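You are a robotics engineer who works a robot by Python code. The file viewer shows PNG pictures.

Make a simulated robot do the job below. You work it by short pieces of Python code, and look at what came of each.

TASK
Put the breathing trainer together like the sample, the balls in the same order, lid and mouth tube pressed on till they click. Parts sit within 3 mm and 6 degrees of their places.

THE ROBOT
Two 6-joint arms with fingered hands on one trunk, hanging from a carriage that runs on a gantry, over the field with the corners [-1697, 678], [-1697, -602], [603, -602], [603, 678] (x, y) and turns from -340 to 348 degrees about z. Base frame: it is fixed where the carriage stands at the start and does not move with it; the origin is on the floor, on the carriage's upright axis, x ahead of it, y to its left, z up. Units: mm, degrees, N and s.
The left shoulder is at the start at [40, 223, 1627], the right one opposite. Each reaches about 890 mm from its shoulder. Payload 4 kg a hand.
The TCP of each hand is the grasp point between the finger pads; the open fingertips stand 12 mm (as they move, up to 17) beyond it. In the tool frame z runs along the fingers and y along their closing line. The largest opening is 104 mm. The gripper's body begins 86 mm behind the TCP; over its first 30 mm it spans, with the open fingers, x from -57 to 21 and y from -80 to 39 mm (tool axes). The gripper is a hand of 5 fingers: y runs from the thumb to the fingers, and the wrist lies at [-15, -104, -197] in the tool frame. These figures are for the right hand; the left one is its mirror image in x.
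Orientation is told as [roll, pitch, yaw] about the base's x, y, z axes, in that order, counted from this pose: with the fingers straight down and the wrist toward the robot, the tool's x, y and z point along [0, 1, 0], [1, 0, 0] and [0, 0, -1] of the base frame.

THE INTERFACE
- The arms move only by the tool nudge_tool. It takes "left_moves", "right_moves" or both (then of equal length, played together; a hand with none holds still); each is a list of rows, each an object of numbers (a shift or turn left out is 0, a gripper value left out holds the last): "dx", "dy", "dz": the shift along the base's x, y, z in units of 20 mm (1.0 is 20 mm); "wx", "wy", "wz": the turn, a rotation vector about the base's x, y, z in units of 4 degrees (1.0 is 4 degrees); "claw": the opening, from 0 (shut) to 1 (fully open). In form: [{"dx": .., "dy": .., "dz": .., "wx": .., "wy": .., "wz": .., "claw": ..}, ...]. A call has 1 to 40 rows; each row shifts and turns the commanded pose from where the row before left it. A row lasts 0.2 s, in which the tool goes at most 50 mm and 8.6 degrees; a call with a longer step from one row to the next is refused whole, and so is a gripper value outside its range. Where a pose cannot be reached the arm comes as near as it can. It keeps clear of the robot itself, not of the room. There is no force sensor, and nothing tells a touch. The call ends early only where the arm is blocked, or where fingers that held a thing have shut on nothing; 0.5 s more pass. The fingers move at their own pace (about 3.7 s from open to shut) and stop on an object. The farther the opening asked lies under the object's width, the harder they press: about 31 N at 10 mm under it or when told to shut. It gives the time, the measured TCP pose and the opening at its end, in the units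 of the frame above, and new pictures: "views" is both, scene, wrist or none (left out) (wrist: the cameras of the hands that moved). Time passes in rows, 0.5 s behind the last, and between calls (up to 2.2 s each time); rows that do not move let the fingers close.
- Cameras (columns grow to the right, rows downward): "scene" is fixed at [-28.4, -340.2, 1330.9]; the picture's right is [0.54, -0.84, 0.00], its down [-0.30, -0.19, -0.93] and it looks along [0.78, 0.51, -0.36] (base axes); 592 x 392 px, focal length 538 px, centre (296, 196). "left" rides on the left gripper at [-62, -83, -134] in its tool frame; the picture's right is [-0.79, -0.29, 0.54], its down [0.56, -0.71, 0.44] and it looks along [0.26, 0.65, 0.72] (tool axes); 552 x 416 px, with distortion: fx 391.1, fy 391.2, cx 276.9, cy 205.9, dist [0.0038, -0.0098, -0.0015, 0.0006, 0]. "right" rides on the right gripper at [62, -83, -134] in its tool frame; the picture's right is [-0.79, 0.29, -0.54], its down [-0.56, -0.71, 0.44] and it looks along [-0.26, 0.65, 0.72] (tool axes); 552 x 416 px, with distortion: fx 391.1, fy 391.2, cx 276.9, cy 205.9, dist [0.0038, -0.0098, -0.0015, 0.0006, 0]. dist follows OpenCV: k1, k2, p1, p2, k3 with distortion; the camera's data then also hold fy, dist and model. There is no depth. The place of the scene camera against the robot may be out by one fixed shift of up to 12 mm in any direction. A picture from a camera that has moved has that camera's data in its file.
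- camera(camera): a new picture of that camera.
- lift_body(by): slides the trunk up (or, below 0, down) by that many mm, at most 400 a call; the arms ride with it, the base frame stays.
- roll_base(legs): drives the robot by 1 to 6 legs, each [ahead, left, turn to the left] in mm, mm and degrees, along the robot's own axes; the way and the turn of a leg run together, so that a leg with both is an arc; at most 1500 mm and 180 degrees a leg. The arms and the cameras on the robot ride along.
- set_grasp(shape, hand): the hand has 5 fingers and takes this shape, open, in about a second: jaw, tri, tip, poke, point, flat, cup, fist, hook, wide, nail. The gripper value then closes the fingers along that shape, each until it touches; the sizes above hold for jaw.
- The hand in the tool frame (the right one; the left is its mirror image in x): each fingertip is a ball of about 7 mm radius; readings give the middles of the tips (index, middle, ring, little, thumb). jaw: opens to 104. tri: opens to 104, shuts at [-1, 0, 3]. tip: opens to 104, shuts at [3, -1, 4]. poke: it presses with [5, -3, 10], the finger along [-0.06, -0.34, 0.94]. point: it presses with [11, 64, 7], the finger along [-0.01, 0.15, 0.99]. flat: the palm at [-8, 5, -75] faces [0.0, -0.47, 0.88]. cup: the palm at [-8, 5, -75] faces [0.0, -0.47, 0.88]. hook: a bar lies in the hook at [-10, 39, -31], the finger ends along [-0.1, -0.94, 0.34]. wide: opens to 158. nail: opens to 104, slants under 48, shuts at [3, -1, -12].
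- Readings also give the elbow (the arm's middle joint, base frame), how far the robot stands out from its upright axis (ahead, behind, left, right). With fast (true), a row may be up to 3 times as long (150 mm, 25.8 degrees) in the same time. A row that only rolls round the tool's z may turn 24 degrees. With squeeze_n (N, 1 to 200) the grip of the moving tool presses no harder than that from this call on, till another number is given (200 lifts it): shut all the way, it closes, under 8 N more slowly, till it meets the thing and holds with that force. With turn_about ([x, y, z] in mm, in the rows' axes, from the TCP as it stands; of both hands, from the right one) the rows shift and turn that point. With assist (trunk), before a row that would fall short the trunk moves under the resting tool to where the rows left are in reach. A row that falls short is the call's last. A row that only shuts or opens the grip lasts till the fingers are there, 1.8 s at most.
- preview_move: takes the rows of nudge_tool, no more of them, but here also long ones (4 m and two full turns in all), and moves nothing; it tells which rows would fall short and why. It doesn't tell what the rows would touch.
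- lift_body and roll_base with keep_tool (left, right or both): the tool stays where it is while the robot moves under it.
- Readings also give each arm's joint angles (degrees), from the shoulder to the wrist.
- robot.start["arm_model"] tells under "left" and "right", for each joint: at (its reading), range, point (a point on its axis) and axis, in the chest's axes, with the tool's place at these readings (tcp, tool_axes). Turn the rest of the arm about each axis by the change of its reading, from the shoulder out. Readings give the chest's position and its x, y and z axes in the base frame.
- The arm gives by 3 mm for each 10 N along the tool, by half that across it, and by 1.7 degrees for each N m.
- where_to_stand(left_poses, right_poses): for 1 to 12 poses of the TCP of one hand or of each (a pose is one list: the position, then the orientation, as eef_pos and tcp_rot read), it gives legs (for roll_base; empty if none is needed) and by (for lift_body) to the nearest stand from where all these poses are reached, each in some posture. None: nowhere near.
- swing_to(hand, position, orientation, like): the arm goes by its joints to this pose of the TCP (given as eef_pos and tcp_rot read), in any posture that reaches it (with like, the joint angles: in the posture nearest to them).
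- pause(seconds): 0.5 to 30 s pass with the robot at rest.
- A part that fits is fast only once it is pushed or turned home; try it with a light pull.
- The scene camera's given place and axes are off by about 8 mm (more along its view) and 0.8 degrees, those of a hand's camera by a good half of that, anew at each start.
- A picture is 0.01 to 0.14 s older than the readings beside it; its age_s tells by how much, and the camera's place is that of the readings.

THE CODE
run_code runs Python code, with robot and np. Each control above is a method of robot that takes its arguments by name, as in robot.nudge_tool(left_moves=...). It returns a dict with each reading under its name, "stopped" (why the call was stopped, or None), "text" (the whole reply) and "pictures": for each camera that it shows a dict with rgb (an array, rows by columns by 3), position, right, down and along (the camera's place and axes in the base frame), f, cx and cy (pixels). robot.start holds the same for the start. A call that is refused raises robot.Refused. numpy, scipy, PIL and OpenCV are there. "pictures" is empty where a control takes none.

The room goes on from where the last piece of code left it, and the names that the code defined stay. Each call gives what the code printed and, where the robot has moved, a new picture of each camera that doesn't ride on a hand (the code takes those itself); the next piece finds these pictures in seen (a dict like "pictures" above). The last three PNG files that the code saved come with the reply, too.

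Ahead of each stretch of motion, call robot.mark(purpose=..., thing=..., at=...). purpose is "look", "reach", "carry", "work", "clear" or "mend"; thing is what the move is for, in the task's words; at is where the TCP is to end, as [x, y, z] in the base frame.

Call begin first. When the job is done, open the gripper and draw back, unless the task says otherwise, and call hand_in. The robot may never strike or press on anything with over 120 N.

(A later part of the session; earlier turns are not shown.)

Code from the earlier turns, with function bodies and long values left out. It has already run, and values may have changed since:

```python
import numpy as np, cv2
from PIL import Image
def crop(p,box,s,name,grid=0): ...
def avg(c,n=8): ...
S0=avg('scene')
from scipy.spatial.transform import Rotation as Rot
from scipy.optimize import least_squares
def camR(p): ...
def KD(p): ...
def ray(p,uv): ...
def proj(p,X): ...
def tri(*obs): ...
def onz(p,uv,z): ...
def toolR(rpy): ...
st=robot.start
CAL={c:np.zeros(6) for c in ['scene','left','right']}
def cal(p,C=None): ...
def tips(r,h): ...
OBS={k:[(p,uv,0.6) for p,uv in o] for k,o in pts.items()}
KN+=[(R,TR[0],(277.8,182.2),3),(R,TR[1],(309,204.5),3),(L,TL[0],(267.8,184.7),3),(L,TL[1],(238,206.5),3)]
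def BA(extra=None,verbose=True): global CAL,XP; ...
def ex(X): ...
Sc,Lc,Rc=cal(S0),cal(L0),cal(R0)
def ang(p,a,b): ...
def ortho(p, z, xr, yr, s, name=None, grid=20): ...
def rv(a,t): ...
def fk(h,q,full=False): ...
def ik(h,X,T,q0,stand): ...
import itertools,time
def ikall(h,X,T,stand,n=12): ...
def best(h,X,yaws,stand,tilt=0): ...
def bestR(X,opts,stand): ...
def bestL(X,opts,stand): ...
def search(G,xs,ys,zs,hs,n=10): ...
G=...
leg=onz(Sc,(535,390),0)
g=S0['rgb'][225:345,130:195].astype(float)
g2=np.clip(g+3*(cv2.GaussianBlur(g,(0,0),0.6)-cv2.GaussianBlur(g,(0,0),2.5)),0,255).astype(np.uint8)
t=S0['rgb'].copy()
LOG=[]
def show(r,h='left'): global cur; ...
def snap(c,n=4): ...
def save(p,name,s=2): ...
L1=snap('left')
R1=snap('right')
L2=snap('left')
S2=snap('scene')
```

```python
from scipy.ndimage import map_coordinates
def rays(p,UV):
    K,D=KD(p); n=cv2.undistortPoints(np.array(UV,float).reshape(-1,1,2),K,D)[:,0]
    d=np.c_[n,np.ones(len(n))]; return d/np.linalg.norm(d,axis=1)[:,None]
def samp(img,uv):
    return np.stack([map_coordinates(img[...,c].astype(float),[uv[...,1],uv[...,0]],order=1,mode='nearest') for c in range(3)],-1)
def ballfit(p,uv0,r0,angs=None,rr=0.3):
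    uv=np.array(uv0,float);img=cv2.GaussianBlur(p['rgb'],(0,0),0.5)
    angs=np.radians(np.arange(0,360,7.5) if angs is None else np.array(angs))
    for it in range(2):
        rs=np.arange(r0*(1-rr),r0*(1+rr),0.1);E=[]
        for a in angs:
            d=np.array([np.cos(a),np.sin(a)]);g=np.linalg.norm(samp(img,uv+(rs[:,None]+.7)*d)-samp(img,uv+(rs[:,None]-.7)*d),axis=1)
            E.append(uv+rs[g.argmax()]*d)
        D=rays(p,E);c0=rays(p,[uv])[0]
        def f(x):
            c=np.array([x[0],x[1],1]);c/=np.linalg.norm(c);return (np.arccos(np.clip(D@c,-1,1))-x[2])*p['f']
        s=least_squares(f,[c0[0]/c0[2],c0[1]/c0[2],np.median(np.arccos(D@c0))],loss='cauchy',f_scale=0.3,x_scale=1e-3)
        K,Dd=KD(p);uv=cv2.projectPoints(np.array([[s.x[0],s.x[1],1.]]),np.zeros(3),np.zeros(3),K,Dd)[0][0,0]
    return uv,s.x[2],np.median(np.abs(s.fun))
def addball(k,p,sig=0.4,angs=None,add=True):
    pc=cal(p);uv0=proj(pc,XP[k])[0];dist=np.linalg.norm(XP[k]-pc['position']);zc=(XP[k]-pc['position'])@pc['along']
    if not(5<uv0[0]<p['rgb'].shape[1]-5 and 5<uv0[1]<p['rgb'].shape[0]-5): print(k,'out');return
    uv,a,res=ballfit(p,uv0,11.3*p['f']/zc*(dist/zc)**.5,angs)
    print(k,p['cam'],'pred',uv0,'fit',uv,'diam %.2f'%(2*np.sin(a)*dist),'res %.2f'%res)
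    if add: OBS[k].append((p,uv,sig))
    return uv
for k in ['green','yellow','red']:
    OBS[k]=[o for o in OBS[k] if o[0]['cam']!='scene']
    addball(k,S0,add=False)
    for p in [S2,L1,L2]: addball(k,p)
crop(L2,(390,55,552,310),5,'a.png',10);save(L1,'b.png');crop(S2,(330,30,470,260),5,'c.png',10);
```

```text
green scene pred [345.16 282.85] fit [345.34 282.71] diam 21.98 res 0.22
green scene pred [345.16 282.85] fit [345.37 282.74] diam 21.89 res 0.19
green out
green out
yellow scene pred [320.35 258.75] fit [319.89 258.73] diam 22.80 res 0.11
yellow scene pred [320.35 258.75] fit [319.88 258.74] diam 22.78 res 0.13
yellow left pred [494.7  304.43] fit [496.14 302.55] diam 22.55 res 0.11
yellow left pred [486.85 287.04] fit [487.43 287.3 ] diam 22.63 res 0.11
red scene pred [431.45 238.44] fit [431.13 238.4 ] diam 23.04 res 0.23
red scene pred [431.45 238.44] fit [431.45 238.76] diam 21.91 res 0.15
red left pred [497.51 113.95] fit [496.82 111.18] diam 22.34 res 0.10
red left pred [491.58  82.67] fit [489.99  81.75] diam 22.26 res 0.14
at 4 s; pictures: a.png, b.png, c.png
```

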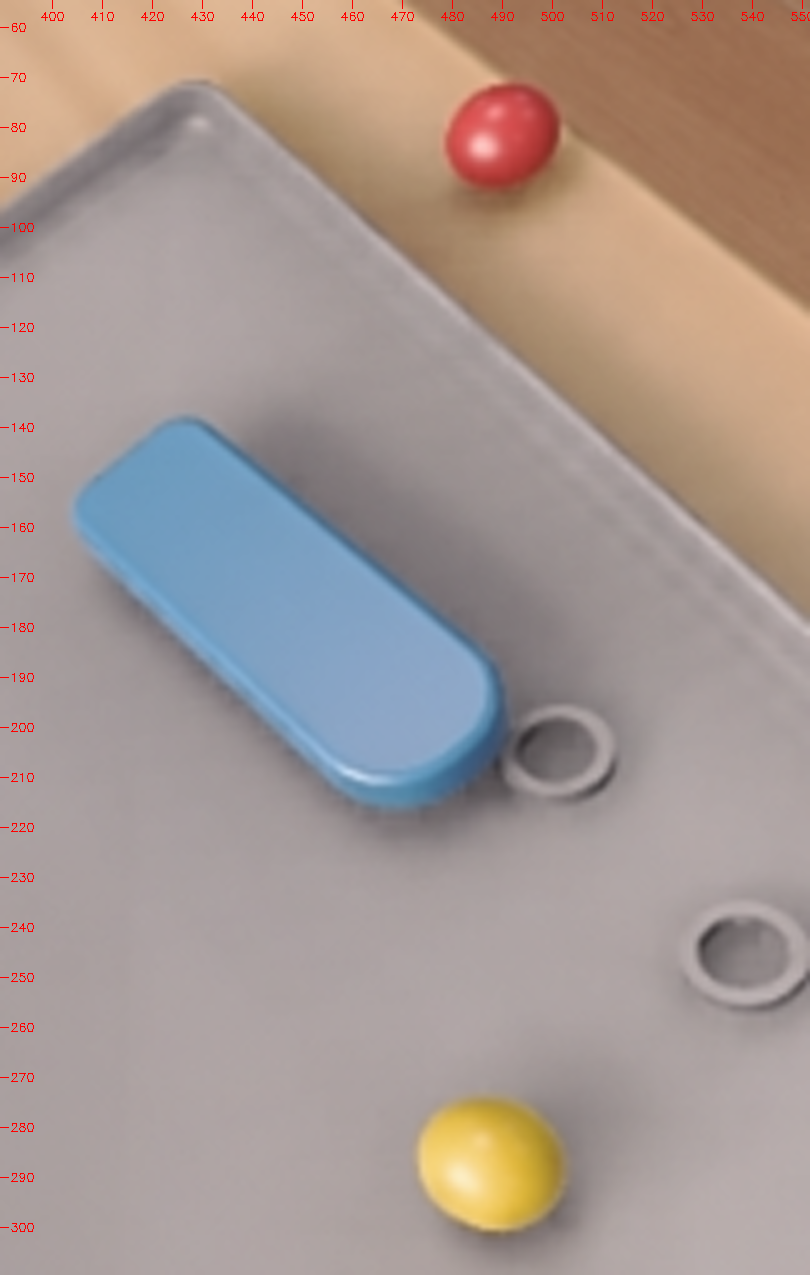

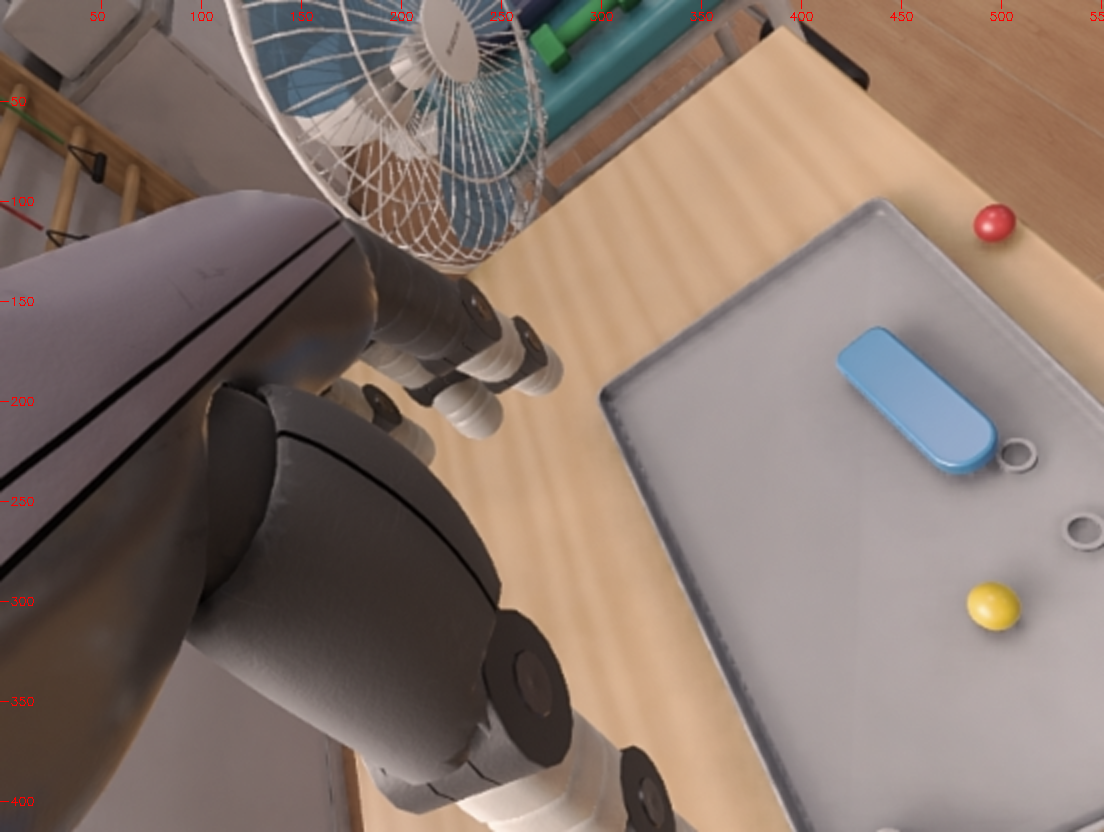

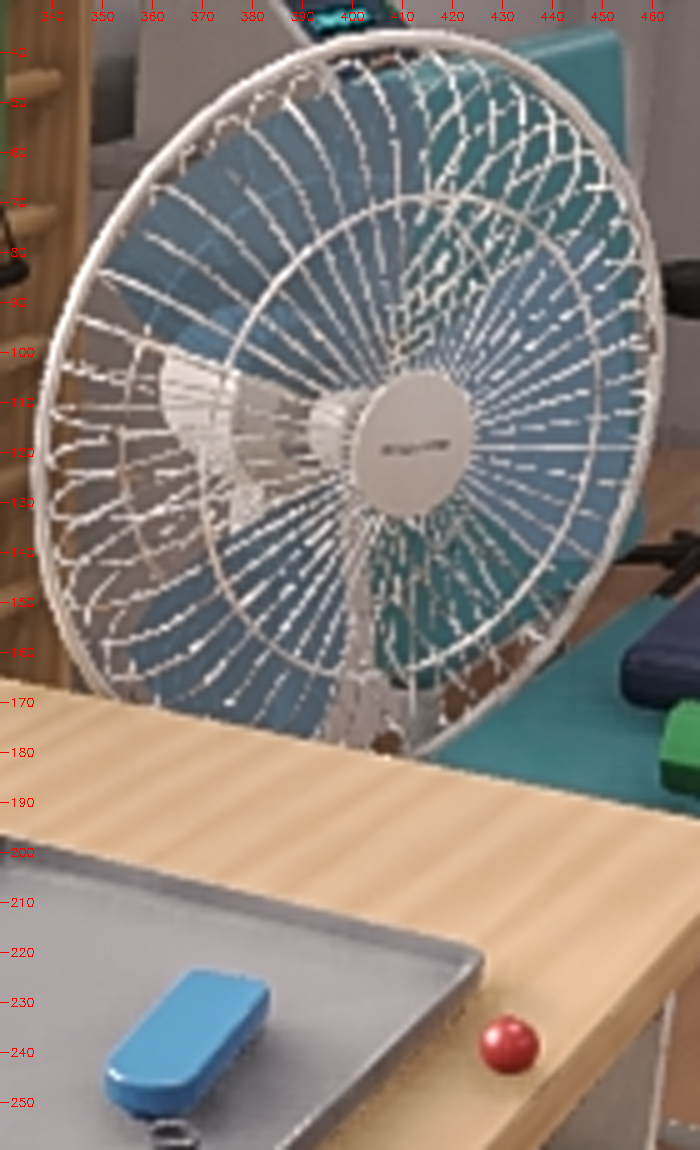

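```python
from scipy.interpolate import PchipInterpolator
CMD={'X':np.array(cur['left_eef_pos']),'R':toolR([0,0,0])}
def plan(wps,v=40,w=7,nmin=2,X0=None,R0=None):
    """wps: list of (X,R). smooth path, eased speed. returns list of poses"""
    X0=CMD['X'] if X0 is None else X0;R0=CMD['R'] if R0 is None else R0
    Xs=[np.array(X0,float)]+[np.array(a,float) for a,b in wps];Rs=[R0]+[b for a,b in wps]
    d=[max(np.linalg.norm(Xs[i+1]-Xs[i])/v,np.degrees(Rot.from_matrix(Rs[i+1]@Rs[i].T).magnitude())/w,1e-3) for i in range(len(wps))]
    s=np.r_[0,np.cumsum(d)];fX=PchipInterpolator(s,np.array(Xs))
    from scipy.spatial.transform import Slerp
    fR=Slerp(s,Rot.from_matrix(np.array(Rs)))
    n=max(nmin,int(np.ceil(s[-1]+1.5)))
    sp=np.minimum(1,np.minimum(np.arange(1,n+1),np.arange(n,0,-1))/2.5)
    while sp.sum()<s[-1]:
        n+=1;sp=np.minimum(1,np.minimum(np.arange(1,n+1),np.arange(n,0,-1))/2.5)
    u=np.clip(np.cumsum(sp)/sp.sum()*s[-1],0,s[-1])
    return [(fX(t),fR(t).as_matrix()) for t in u]
def torows(poses,claw=None):
    X,Rm=CMD['X'],CMD['R'];rows=[]
    for i,(X2,R2) in enumerate(poses):
        d=(X2-X)/20;wv=np.degrees(Rot.from_matrix(R2@Rm.T).as_rotvec())/4
        r=dict(dx=d[0],dy=d[1],dz=d[2],wx=wv[0],wy=wv[1],wz=wv[2]);r={k:float(x) for k,x in r.items()}
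        if claw is not None:
            if isinstance(claw,dict):
                if i in claw:r['claw']=float(claw[i])
            elif i==0:r['claw']=float(claw)
        rows.append(r);X,Rm=X2,R2
    return rows
def run(poses,claw=None,pre=[],post=[],dry=False,**kw):
    rows=pre+torows(poses,claw)+post
    if dry: print(len(rows),robot.preview_move(left_moves=rows)['text']);return
    r=show(robot.nudge_tool(left_moves=rows,**kw))
    if poses: CMD['X'],CMD['R']=np.array(poses[-1][0]),poses[-1][1]
    print(' cmd',CMD['X'],'err',np.array(r['left_eef_pos'])-CMD['X'],np.degrees(Rot.from_matrix(toolR(r['left_tcp_rot'])@CMD['R'].T).as_rotvec()))
    if r['stopped']: print(r['text'])
    return r
Y=lambda yaw:toolR([0,0,yaw])
ps=plan([((646,20,990),Y(-15)),((644,2,925),Y(-15))],v=35)
run(ps,0.42,dry=True)
run(ps,0.42)
L3=snap('left');S3=snap('scene');save(L3,'a.png');crop(S3,(270,150,400,310),6,'b.png',10);
```

```text
9 every row is in reach
left fingertips at the last pose, as now bent (base frame): [[697.0, -23.0, 922.0], [704.0, -3.0, 921.0], [643.0, 29.0, 975.0], [645.0, 45.0, 981.0], [587.0, 18.0, 923.0]]
t 6.7 stopped None pos [644.1, 1.8, 925.7] rot [-0.1, 0.3, -15.1] w 43.2 
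 tips [[-7.9, 29.0, 4.5], [10.2, 29.8, 4.1], [25.6, -8.0, -55.6], [41.0, -10.6, -61.3], [-0.2, -29.6, 2.5]] 
 q [5.8, -4.9, 0.0, 71.3, 7.1, -41.9, -19.7] chest [149.2, -200.5, 1572.0] [147.3, -201.2, -0.1]
 cmd [644.   2. 925.] err [ 0.1 -0.2  0.7] [-0.02  0.32 -0.1 ]
at 7 s; pictures: scene, a.png, b.png
```

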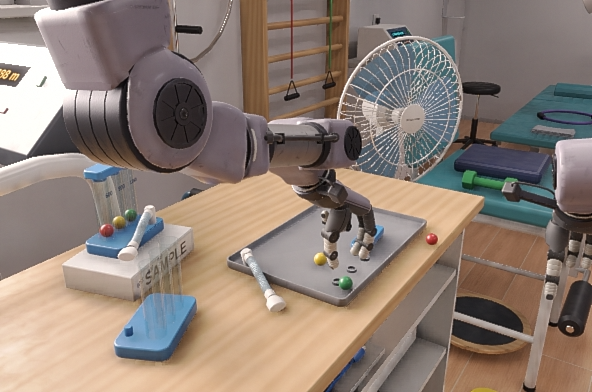

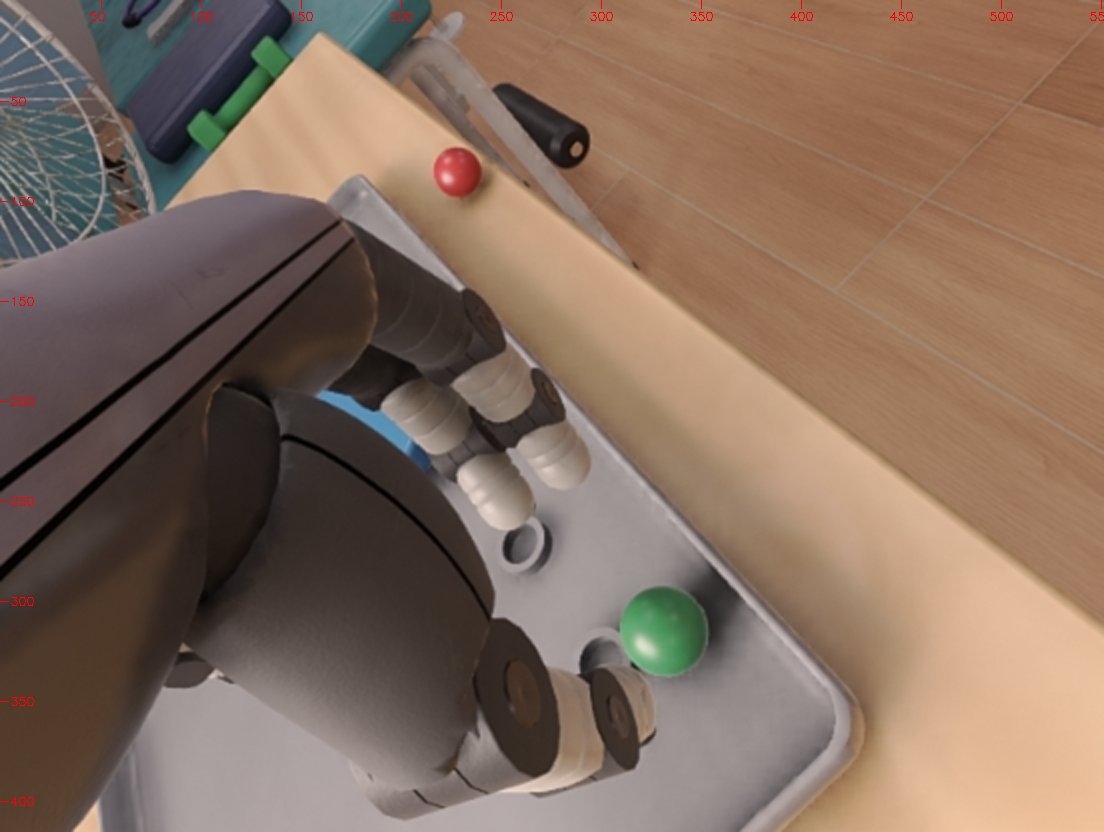

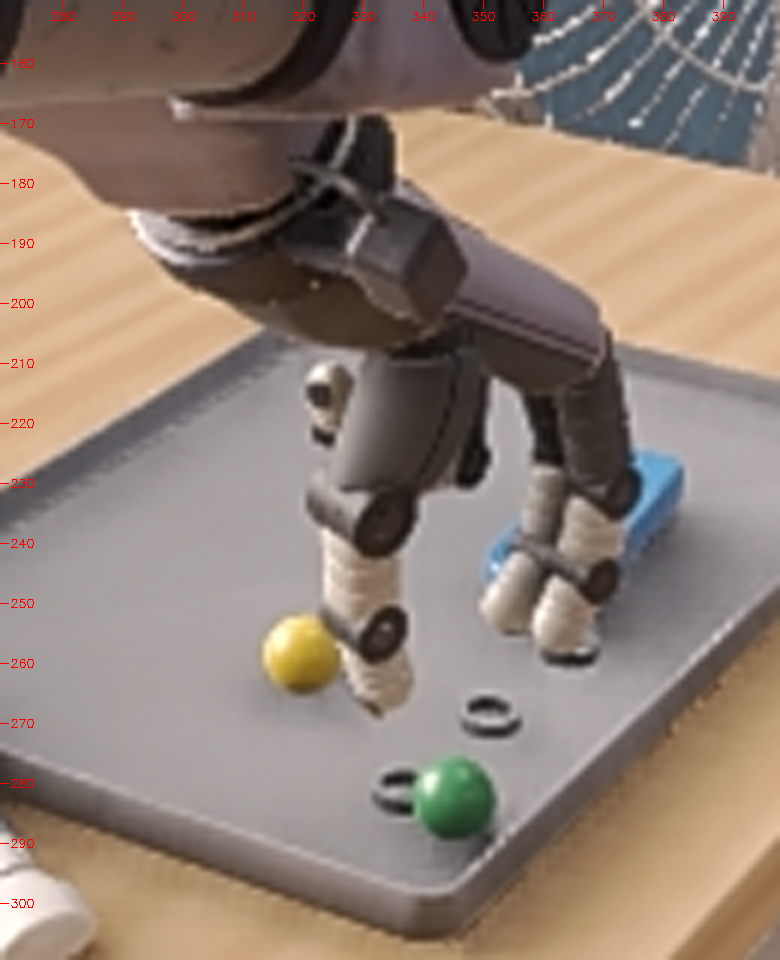

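```python
def fproj(pos,Rm,K,D,X):
    Xc=(np.atleast_2d(X)-pos)@Rm
    x=Xc[:,0]/Xc[:,2];y=Xc[:,1]/Xc[:,2];r2=x*x+y*y;k=1+D[0]*r2+D[1]*r2*r2
    return np.c_[K[0,0]*(x*k+2*D[2]*x*y+D[3]*(r2+2*x*x))+K[0,2],K[1,1]*(y*k+D[2]*(r2+2*y*y)+2*D[3]*x*y)+K[1,2]]
def rvec(w):
    n=np.linalg.norm(w); return np.eye(3) if n<1e-12 else rv(w,n)
def cal(p,C=None,nz=None):
    C=C or CAL; d=C[p['cam']]
    if '_R' not in p: p['_R']=camR(p)
    Rm=p['_R']; nz=p.get('nz',np.zeros(6)) if nz is None else nz
    q=dict(p); q['position']=np.array(p['position'])+Rm@d[:3]+nz[:3]
    R2=rvec(nz[3:])@Rm@rvec(d[3:]); q['right'],q['down'],q['along']=R2.T;q['_R']=R2; return q
def proj(p,X):
    K,D=KD(p); return fproj(p['position'],p['_R'] if '_R' in p else camR(p),K,D,np.array(X,float))
def BA(extra=None,verbose=True,only=None):
    global CAL,XP
    keys=list(OBS); cams=['scene','left','right']
    pics=[]
    for k in keys:
        for p,_,_ in OBS[k]:
            if p['cam']!='scene' and not any(p is q for q in pics): pics.append(p)
    pid={id(p):i for i,p in enumerate(pics)}
    X0=[tri(*[(cal(p),uv) for p,uv,_ in OBS[k]])[0] for k in keys];nk=len(keys)
    x0=np.concatenate([CAL[c] for c in cams]+X0+[np.zeros(6*len(pics))])
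    def f(x):
        C={c:x[6*i:6*i+6] for i,c in enumerate(cams)}; X=x[18:18+3*nk].reshape(-1,3);N=x[18+3*nk:].reshape(-1,6); r=[]
        cache={}
        def g(p,n=True):
            key=(id(p) if p['cam']!='scene' else 0,n)
            if key not in cache: cache[key]=cal(p,C,N[pid[id(p)]] if (n and id(p) in pid) else np.zeros(6))
            return cache[key]
        r+=list(C['scene']/[10,10,14,.8,.8,.8])+list(C['left']/[4,4,6,.45,.45,.45])+list(C['right']/[4,4,6,.45,.45,.45])+list((N/[.5,.5,.5,.06,.06,.06]).ravel())
        for k,Xk in zip(keys,X):
            for p,uv,s in OBS[k]: r+=list((proj(g(p),Xk)[0]-uv)/s)
        for p,Xk,uv,s in KN: r+=list((proj(g(p,False),Xk)[0]-uv)/s)
        if extra: r+=list(extra(dict(zip(keys,X))))
        return np.array(r)
    res=least_squares(f,x0,loss='soft_l1',f_scale=2,x_scale='jac',max_nfev=30); x=res.x
    CAL={c:x[6*i:6*i+6] for i,c in enumerate(cams)}; XP.update(dict(zip(keys,x[18:18+3*nk].reshape(-1,3))))
    for p,n in zip(pics,x[18+3*nk:].reshape(-1,6)): p['nz']=n
    cov=np.linalg.inv(res.jac.T@res.jac); sd=np.sqrt(np.diag(cov))
    if verbose:
        print('cost',res.cost)
        for i,c in enumerate(cams): print(c,CAL[c],sd[6*i:6*i+6])
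        for i,k in enumerate(keys):
            if only is None or k in only: print(k,XP[k],sd[18+3*i:21+3*i],[tuple((proj(cal(p),XP[k])[0]-uv).round(1).tolist()) for p,uv,s in OBS[k]])
        print([tuple((proj(cal(p,None,np.zeros(6)),X)[0]-uv).round(1).tolist()) for p,X,uv,s in KN])
        print('nz',np.array([p['nz'] for p in pics])[-4:])
addball('green',L3);addball('red',L3)
OBS['ring2']+=[(L2,(538.5,245.3),.6),(L1,(541.5,265.5),.8)]
OBS['ring3']+=[(L2,(501,204.5),.6),(L1,(508,227.3),.8)]
T3=tips(cur,'left');print(proj(cal(S3),T3),proj(cal(L3),T3))
KN+=[(S3,T3[0],(362.7,254.3),1),(S3,T3[1],(354,251),1),(L3,T3[0],(282,231.5),3),(L3,T3[1],(254,251.5),3)]
BA(ex)
```

```text
green left pred [336.14 315.59] fit [331.62 314.9 ] diam 22.80 res 0.33
red left pred [232.18  85.  ] fit [228.28  85.71] diam 22.13 res 0.14
[[362.2  253.64]
 [354.28 249.41]
 [332.42 219.57]
 [324.49 213.77]
 [333.38 262.36]] [[285.07 230.77]
 [254.93 248.9 ]
 [141.89 296.97]
 [ 95.72 322.07]
 [311.22 353.34]]
cost 14.259661299747808
scene [  3.41   5.58 -10.39  -0.73  -0.4   -0.23] [3.98 3.75 1.63 0.25 0.26 0.1 ]
left [-0.49 -0.52 -3.27  0.04 -0.43  0.03] [0.96 1.21 1.98 0.26 0.19 0.18]
right [5.85 1.26 4.54 0.17 0.29 0.17] [1.66 1.53 1.87 0.3  0.34 0.3 ]
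green [645.18   2.3  875.11] [1.4  0.75 1.35] [(0.1, -0.2), (-0.1, 0.0), (0.1, 0.0)]
yellow [692.56  78.25 875.19] [1.65 0.93 1.35] [(-0.8, 0.0), (0.3, 0.1), (-0.1, 0.3), (0.0, -0.2)]
red [884.86 -55.2  872.32] [2.29 1.18 1.61] [(-0.1, -0.1), (-0.1, -0.2), (-0.0, 0.1), (0.0, -0.2), (0.1, -0.0)]
ring2 [705.27  22.87 867.48] [1.71 0.9  1.5 ] [(0.0, -0.1), (0.0, -0.2), (-0.0, 0.1), (0.3, -0.0)]
ring3 [755.69  22.82 867.56] [1.88 0.96 1.5 ] [(0.0, 0.2), (0.2, 0.3), (-0.1, 0.3), (-0.4, -0.1)]
ring1 [655.37  23.16 867.45] [1.53 0.9  1.51] [(0.2, -0.5), (-0.1, 0.1)]
traycornerNR [598.31 -14.94 874.77] [1.61 1.06 2.37] [(-0.4, 0.3), (0.1, -0.0)]
traycornerFL [955.72 213.32 874.82] [4.93 2.83 2.49] [(-0.2, 0.8), (-0.2, -0.4)]
traycornerNL [599.92 214.08 874.67] [2.29 1.8  2.4 ] [(-0.5, -0.3), (0.1, -0.3)]
elbowtop [612.99 183.7  895.03] [1.85 1.35 1.77] [(-0.8, 0.5), (-0.0, -0.5)]
s_elbowtop [563.63 360.4  953.57] [1.61 1.36 1.74] [(0.3, -0.1), (-0.0, 0.2)]
s_red [480.71 378.62 936.5 ] [1.9  1.97 3.43] [(-0.5, 0.1), (0.1, -0.2)]
s_yel [513.91 385.98 937.16] [2.1  2.1  3.61] [(-0.1, 0.0), (0.0, -0.0)]
boxcorner [619.38 314.46 904.09] [1.83 1.42 1.86] [(0.2, -0.1), (-0.0, 0.1)]
[(0.3, 0.5), (0.2, 0.5), (-0.3, 0.4), (0.7, 0.4), (0.1, -0.5), (-0.1, -0.0), (-0.5, 0.3), (-0.3, 0.2), (0.4, 0.2), (0.0, -0.7), (-0.3, 1.7), (0.3, 2.4), (-2.5, 0.1), (-2.0, 0.8), (-0.5, -0.2), (0.2, -1.1), (1.0, 0.0), (-1.1, -1.6)]
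nz [[-0.28 -0.33 -0.25 -0.02  0.03 -0.02]
 [-0.3   0.48 -0.15  0.06  0.04  0.02]
 [ 0.25 -0.12  0.14 -0.01 -0.03 -0.01]
 [ 0.13 -0.1   0.13 -0.02 -0.02  0.  ]]
at 7 s; pictures: none, as the robot has not moved
```

```python
BOFF=np.array([1.1,0,3.4])
Rg=Y(4);Xg=XP['green']-Rg@BOFF
ps=plan([(Xg+[0,0,16],Rg),(Xg,Rg)],v=14)
run(ps,0.33)
run([],pre=[{'claw':0.0},{}],squeeze_n=8)
L4=snap('left');S4=snap('scene');save(L4,'a.png');crop(S4,(300,220,400,310),8,'b.png',10);
```

```text
t 8.3 stopped None pos [645.3, 0.8, 878.6] rot [0.1, -0.2, 4.1] w 32.8 
 tips [[-7.8, 24.0, 4.4], [10.1, 25.3, 3.9], [25.7, -6.7, -56.0], [41.0, -10.6, -61.3], [0.5, -24.4, 3.5]] 
 q [8.9, -7.6, 0.0, 51.7, -22.1, -24.7, 19.8] chest [149.2, -200.5, 1572.0] [147.4, -201.2, -0.1]
 cmd [645.26   1.2  878.51] err [ 0.04 -0.4   0.09] [ 0.11 -0.19  0.1 ]
t 10.0 stopped None pos [645.1, 0.5, 878.5] rot [0.0, -0.2, 4.1] w 16.8 
 tips [[-6.8, 14.5, 4.3], [9.7, 14.7, 4.0], [27.8, -6.0, -63.0], [41.7, -9.8, -66.7], [-0.4, -17.3, 2.9]] 
 q [8.9, -7.6, 0.0, 51.7, -22.0, -24.7, 19.7] chest [149.3, -200.6, 1572.0] [147.4, -201.2, -0.1]
 cmd [645.26   1.2  878.51] err [-0.16 -0.7  -0.01] [ 0.01 -0.2   0.1 ]
at 10 s; pictures: scene, a.png, b.png
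```

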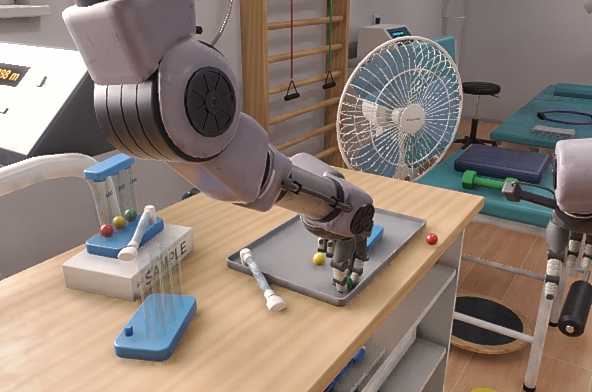

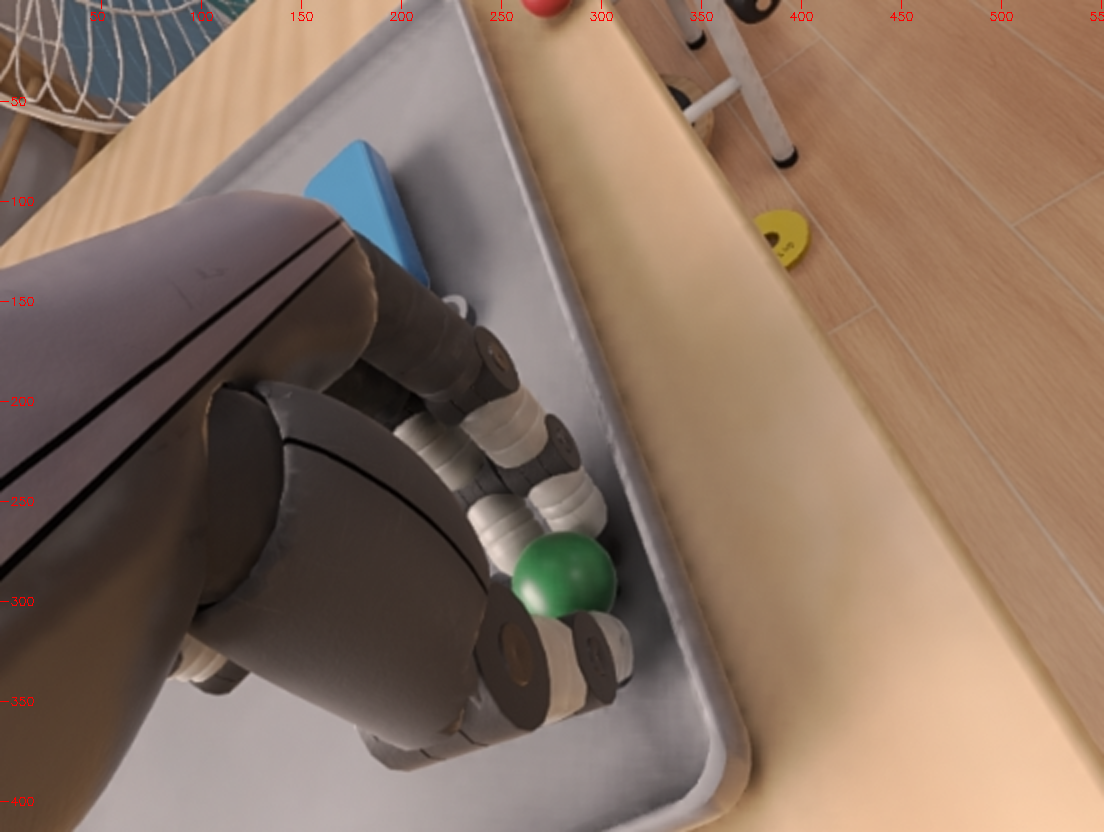

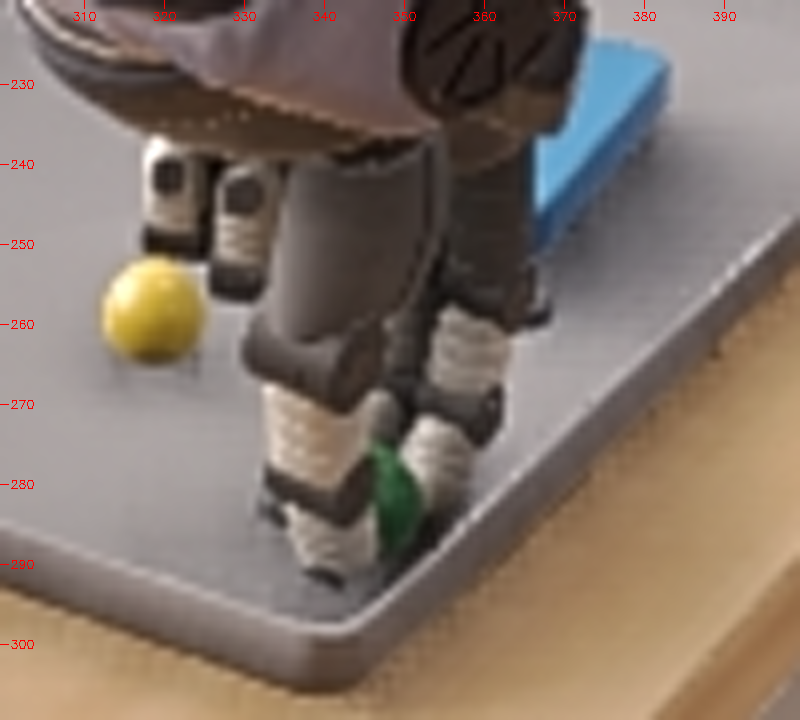

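```python
for p in [S2,S3,S4]: addball('yellow',p,add=False);addball('red',p,add=False)
def diffim(a,b,box,s,name):
    A=a['rgb'].astype(float);B=b['rgb'].astype(float);B*=np.median(A/(B+1e-3),axis=(0,1))
    crop(np.clip(128+2*(B-A),0,255).astype(np.uint8),box,s,name,20)
diffim(S2,S4,(90,180,460,380),3,'a.png')
Sc=cal(S2)
for z in [880,882]:
    b1=onz(Sc,(155.8,333.5),z);b3=onz(Sc,(173.5,305.5),z);print(b1,b3,np.linalg.norm(b3-b1))
for z in [980,985,990]: print(onz(Sc,(149,265),z),onz(Sc,(158.3,251.7),z),onz(Sc,(167.3,240),z))
def intool(p,X):
    s=p['st'];return toolR(s['left_tcp_rot']).T@(np.array(X)-s['left_eef_pos'])
def heldball(p,uv0=(282,290),angs=range(-200,40,6)):
    uv,a,res=ballfit(p,uv0,26,list(angs),0.2);pc=cal(p,None,np.zeros(6));o,d=ray(pc,uv);X=o+d*11.25/np.sin(a);print('held',uv,res,X,intool(p,X));return uv,X
heldball(L4);
```

```text
yellow scene pred [320.19 258.83] fit [319.88 258.73] diam 22.73 res 0.11
red scene pred [431.32 238.58] fit [431.45 238.75] diam 21.98 res 0.14
yellow scene pred [320.19 258.83] fit [320.02 258.7 ] diam 23.10 res 0.16
red scene pred [431.32 238.58] fit [431.46 238.75] diam 21.97 res 0.14
yellow scene pred [320.19 258.83] fit [319.24 258.48] diam 23.73 res 0.27
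red scene pred [431.32 238.58] fit [431.41 238.74] diam 22.06 res 0.15
[375.17 151.64 880.  ] [438.27 181.49 880.  ] 69.80262830892718
[373.34 149.41 882.  ] [436.16 179.12 882.  ] 69.49197467574706
[384.12 160.59 980.  ] [417.73 178.72 980.  ] [450.82 195.23 980.  ]
[378.1  153.29 985.  ] [411.23 171.16 985.  ] [443.85 187.43 985.  ]
[372.09 145.99 990.  ] [404.73 163.61 990.  ] [436.87 179.64 990.  ]
held [282.41 291.41] 0.282359542784611 [644.94   1.34 876.21] [ 0.84 -0.11  2.29]
at 10 s; pictures: a.png
```

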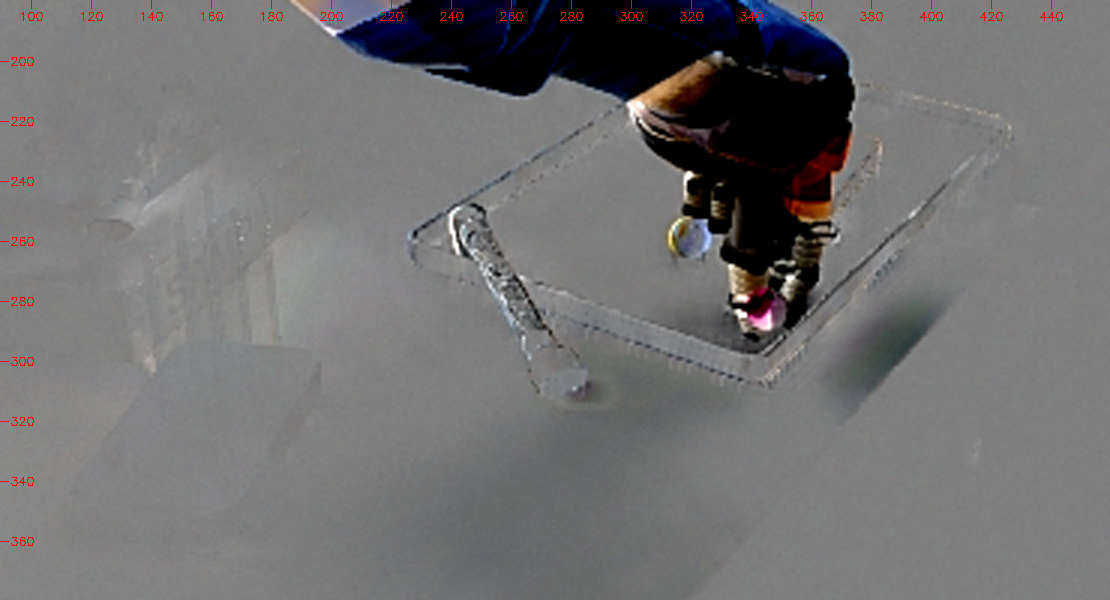

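```python
robot.mark(purpose='carry',thing='green ball',at=[376,152,1003])
Rt=Y(-35);Xt=np.array([376,152,1035.])-Rt@BOFF
ps=plan([(CMD['X']+[0,0,35],Y(2)),((560,45,1010),Y(-12)),(Xt,Rt)],v=40)
run(ps,dry=True)
run(ps)
L5=snap('left');S5=snap('scene');save(L5,'a.png');crop(S5,(100,180,220,370),6,'b.png',10);crop(L5,(240,220,480,416),5,'c.png',10);
```

```text
12 every row is in reach
left fingertips at the last pose, as now bent (base frame): [[383.0, 137.0, 1035.0], [393.0, 151.0, 1035.0], [386.0, 177.0, 1103.0], [392.0, 191.0, 1107.0], [361.0, 161.0, 1036.0]]
t 13.0 stopped None pos [374.2, 151.5, 1039.1] rot [0.0, -0.3, -35.0] w 16.1 
 tips [[-7.5, 14.5, 5.2], [9.8, 15.4, 3.3], [27.6, -4.6, -65.2], [42.8, -6.6, -69.8], [-0.4, -17.3, 2.9]] 
 q [-50.7, 46.0, 0.0, 123.2, 41.5, -29.8, -17.7] chest [149.3, -200.4, 1572.0] [147.4, -201.2, -0.1]
 cmd [ 375.37  151.1  1038.4 ] err [-1.17  0.4   0.7 ] [-0.17 -0.25 -0.  ]
at 13 s; pictures: scene, a.png, b.png, c.png
```

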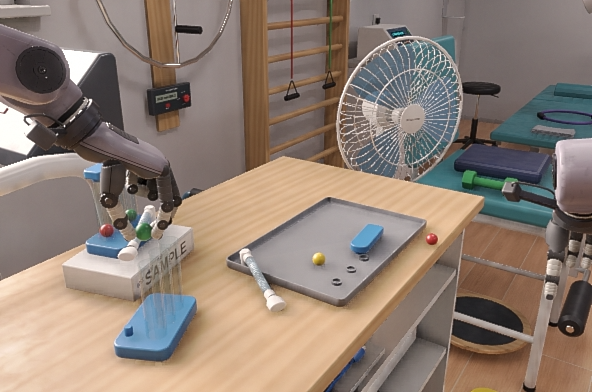

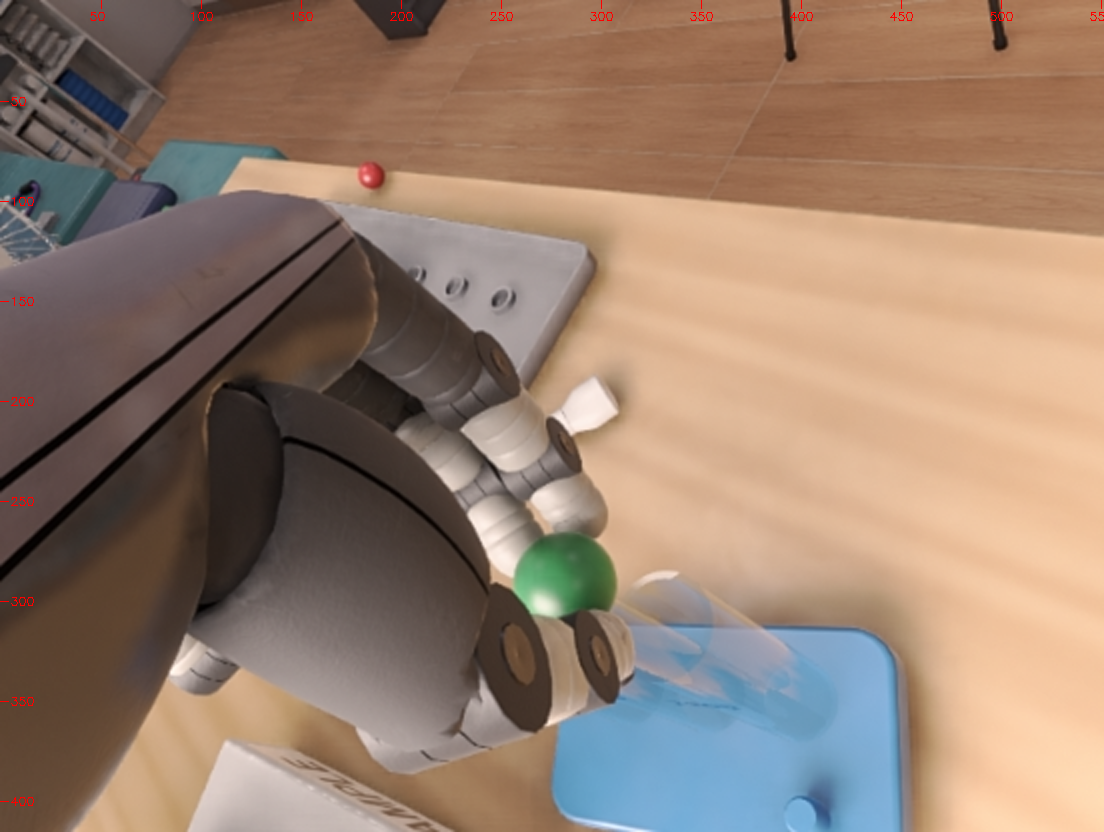

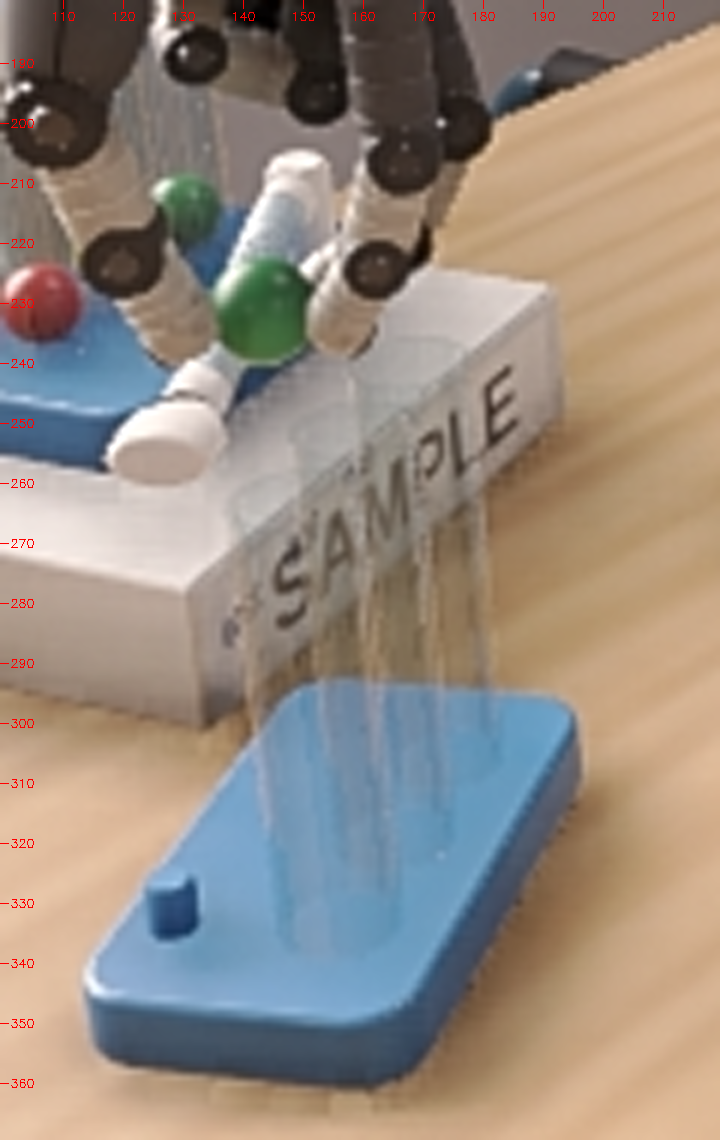

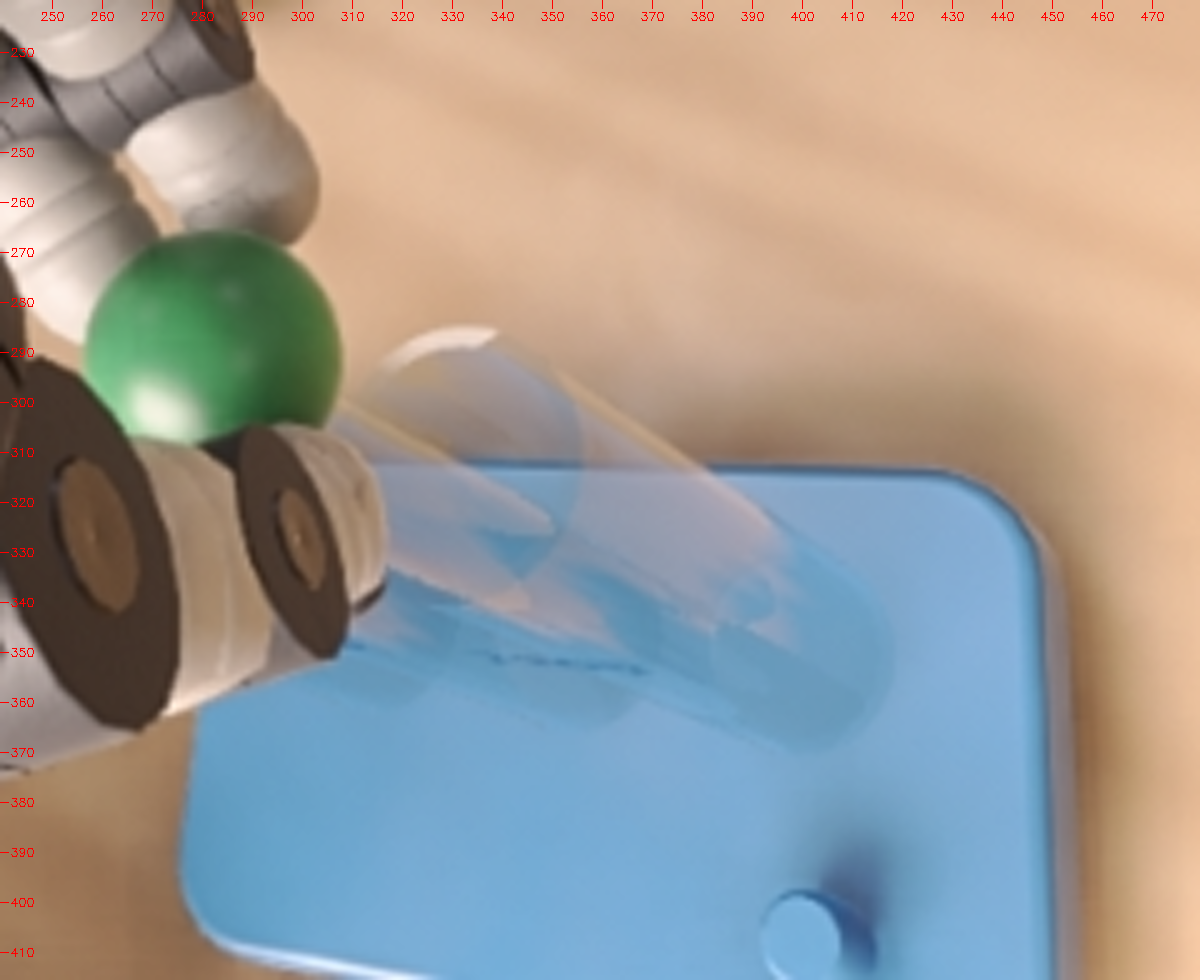

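```python
uvL,Xh=heldball(L5)
uvS,a,res=ballfit(S5,(143.3,231),8.6);print(uvS,res,2*np.sin(a)*np.linalg.norm(Xh-Sc['position']),proj(Sc,Xh))
OBS['h5']=[(L5,uvL,.5),(S5,uvS,.4)]
OBS['porttop']=[(L5,(399.7,407),.7),(S5,(127.7,327.1),.5)]
addball('red',L5)
HELD={'h5':L5}
def ex2(X):
    r=ex(X)
    for k,p in HELD.items(): r+=list((intool(p,X[k])-[0.9,0,2.6])/[.9,.9,1.3])
    return r
BA(ex2,only=['h5','porttop','red','green','yellow','s_elbowtop','boxcorner'])
def circ(c,r,n=48,Rm=np.eye(3)):
    a=np.linspace(0,2*np.pi,n+1);return np.array(c)+np.c_[r*np.cos(a),r*np.sin(a),0*a]@Rm.T
def rrect(Lx,Ly,rs,z,n=8):
    out=[];rs=[rs]*4 if np.isscalar(rs) else rs
    for (sx,sy,a0),r in zip([(1,1,0),(-1,1,90),(-1,-1,180),(1,-1,270)],rs):
        for a in np.radians(np.linspace(a0,a0+90,n)): out.append([sx*(Lx/2-r)+r*np.cos(a),sy*(Ly/2-r)+r*np.sin(a),z])
    return np.array(out+out[:1])
def overlay(p,curves,box,s,name,col=(255,0,0),pc=None,dots=False):
    im=crop(p,box,s,name,10).copy();pc=pc or cal(p)
    for c in curves:
        uv=(proj(pc,c)-box[:2]+0.5)*s
        if dots:
            for u in uv: cv2.circle(im,(int(u[0]),int(u[1])),1,col,-1)
        else: cv2.polylines(im,[(uv*16).astype(np.int32)],False,col,1,cv2.LINE_AA,4)
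    Image.fromarray(im).save(name);return im
Sc=cal(S2)
print('tube1 top',tri((Sc,(149,265)),(cal(L5),(332,313))),'bottom',tri((Sc,(155.8,333.5)),(cal(L5),(399.5,349.5))))
a=ortho(cal(L5),881,(310,490),(100,260),4);b=ortho(Sc,881,(310,490),(100,260),4);Image.fromarray(np.hstack([a,b])).save('a.png')
a=ortho(cal(L5),987,(350,470),(125,215),6,grid=10);b=ortho(Sc,987,(350,470),(125,215),6,grid=10);Image.fromarray(np.hstack([a,b])).save('b.png')
```

```text
held [282.08 291.39] 0.2759846408692518 [ 376.88  152.66 1034.78] [2.49 1.51 4.32]
[143.27 231.13] 0.7929888421175675 21.734175842996304 [[144.72 231.04]]
red left pred [185.69  88.25] fit [185.3   87.27] diam 22.18 res 0.18
cost 15.289312530586951
scene [ 4.93  4.22 -9.95 -0.81 -0.5  -0.22] [2.83 2.8  1.26 0.19 0.18 0.09]
left [-0.14 -1.08 -4.43 -0.11 -0.39  0.02] [0.71 0.84 1.39 0.16 0.14 0.16]
right [5.82 1.44 4.04 0.12 0.32 0.07] [1.66 1.46 1.71 0.29 0.33 0.27]
green [644.13   1.84 875.88] [1.06 0.63 1.13] [(0.1, -0.2), (-0.1, 0.0), (0.1, 0.0)]
yellow [691.13  77.62 875.96] [1.16 0.76 1.12] [(-1.0, -0.0), (0.3, 0.1), (-0.1, 0.2), (0.0, -0.2)]
red [883.17 -55.34 872.98] [1.87 1.03 1.36] [(-0.1, -0.1), (-0.1, -0.2), (-0.0, 0.2), (0.0, -0.1), (0.1, -0.1), (0.0, 0.0)]
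s_elbowtop [562.52 359.62 954.07] [1.31 1.22 1.69] [(0.3, -0.1), (-0.0, 0.1)]
boxcorner [618.16 313.73 904.6 ] [1.54 1.27 1.79] [(0.1, -0.1), (-0.0, 0.1)]
h5 [ 374.86  152.44 1036.1 ] [0.7  0.58 0.8 ] [(0.1, -0.0), (-0.0, -0.1)]
porttop [355.15 183.11 890.46] [0.92 0.87 1.4 ] [(0.1, 0.1), (0.2, -0.1)]
[(0.3, 0.7), (0.3, 0.7), (-0.3, 0.5), (0.7, 0.5), (-0.0, -0.3), (-0.1, 0.0), (-0.6, 0.3), (-0.4, 0.2), (0.3, 0.3), (-0.1, -0.5), (-0.4, 1.1), (0.1, 1.8), (-3.3, 0.2), (-2.6, 0.8), (-0.5, -0.1), (0.3, -1.0), (0.0, 0.0), (-1.9, -1.7)]
nz [[-0.27  0.51 -0.17  0.06  0.04  0.02]
 [ 0.23 -0.08  0.11 -0.01 -0.03 -0.  ]
 [-0.22 -0.05 -0.12  0.    0.02 -0.  ]
 [ 0.22 -0.16  0.16 -0.02 -0.03  0.  ]]
tube1 top (array([376.13, 150.49, 987.13]), [array([-0.,  0.]), array([-0.1, -0.1])]) bottom (array([374.48, 150.64, 881.07]), [array([-0.,  0.]), array([-0.1, -0.1])])
at 13 s; pictures: a.png, b.png
```

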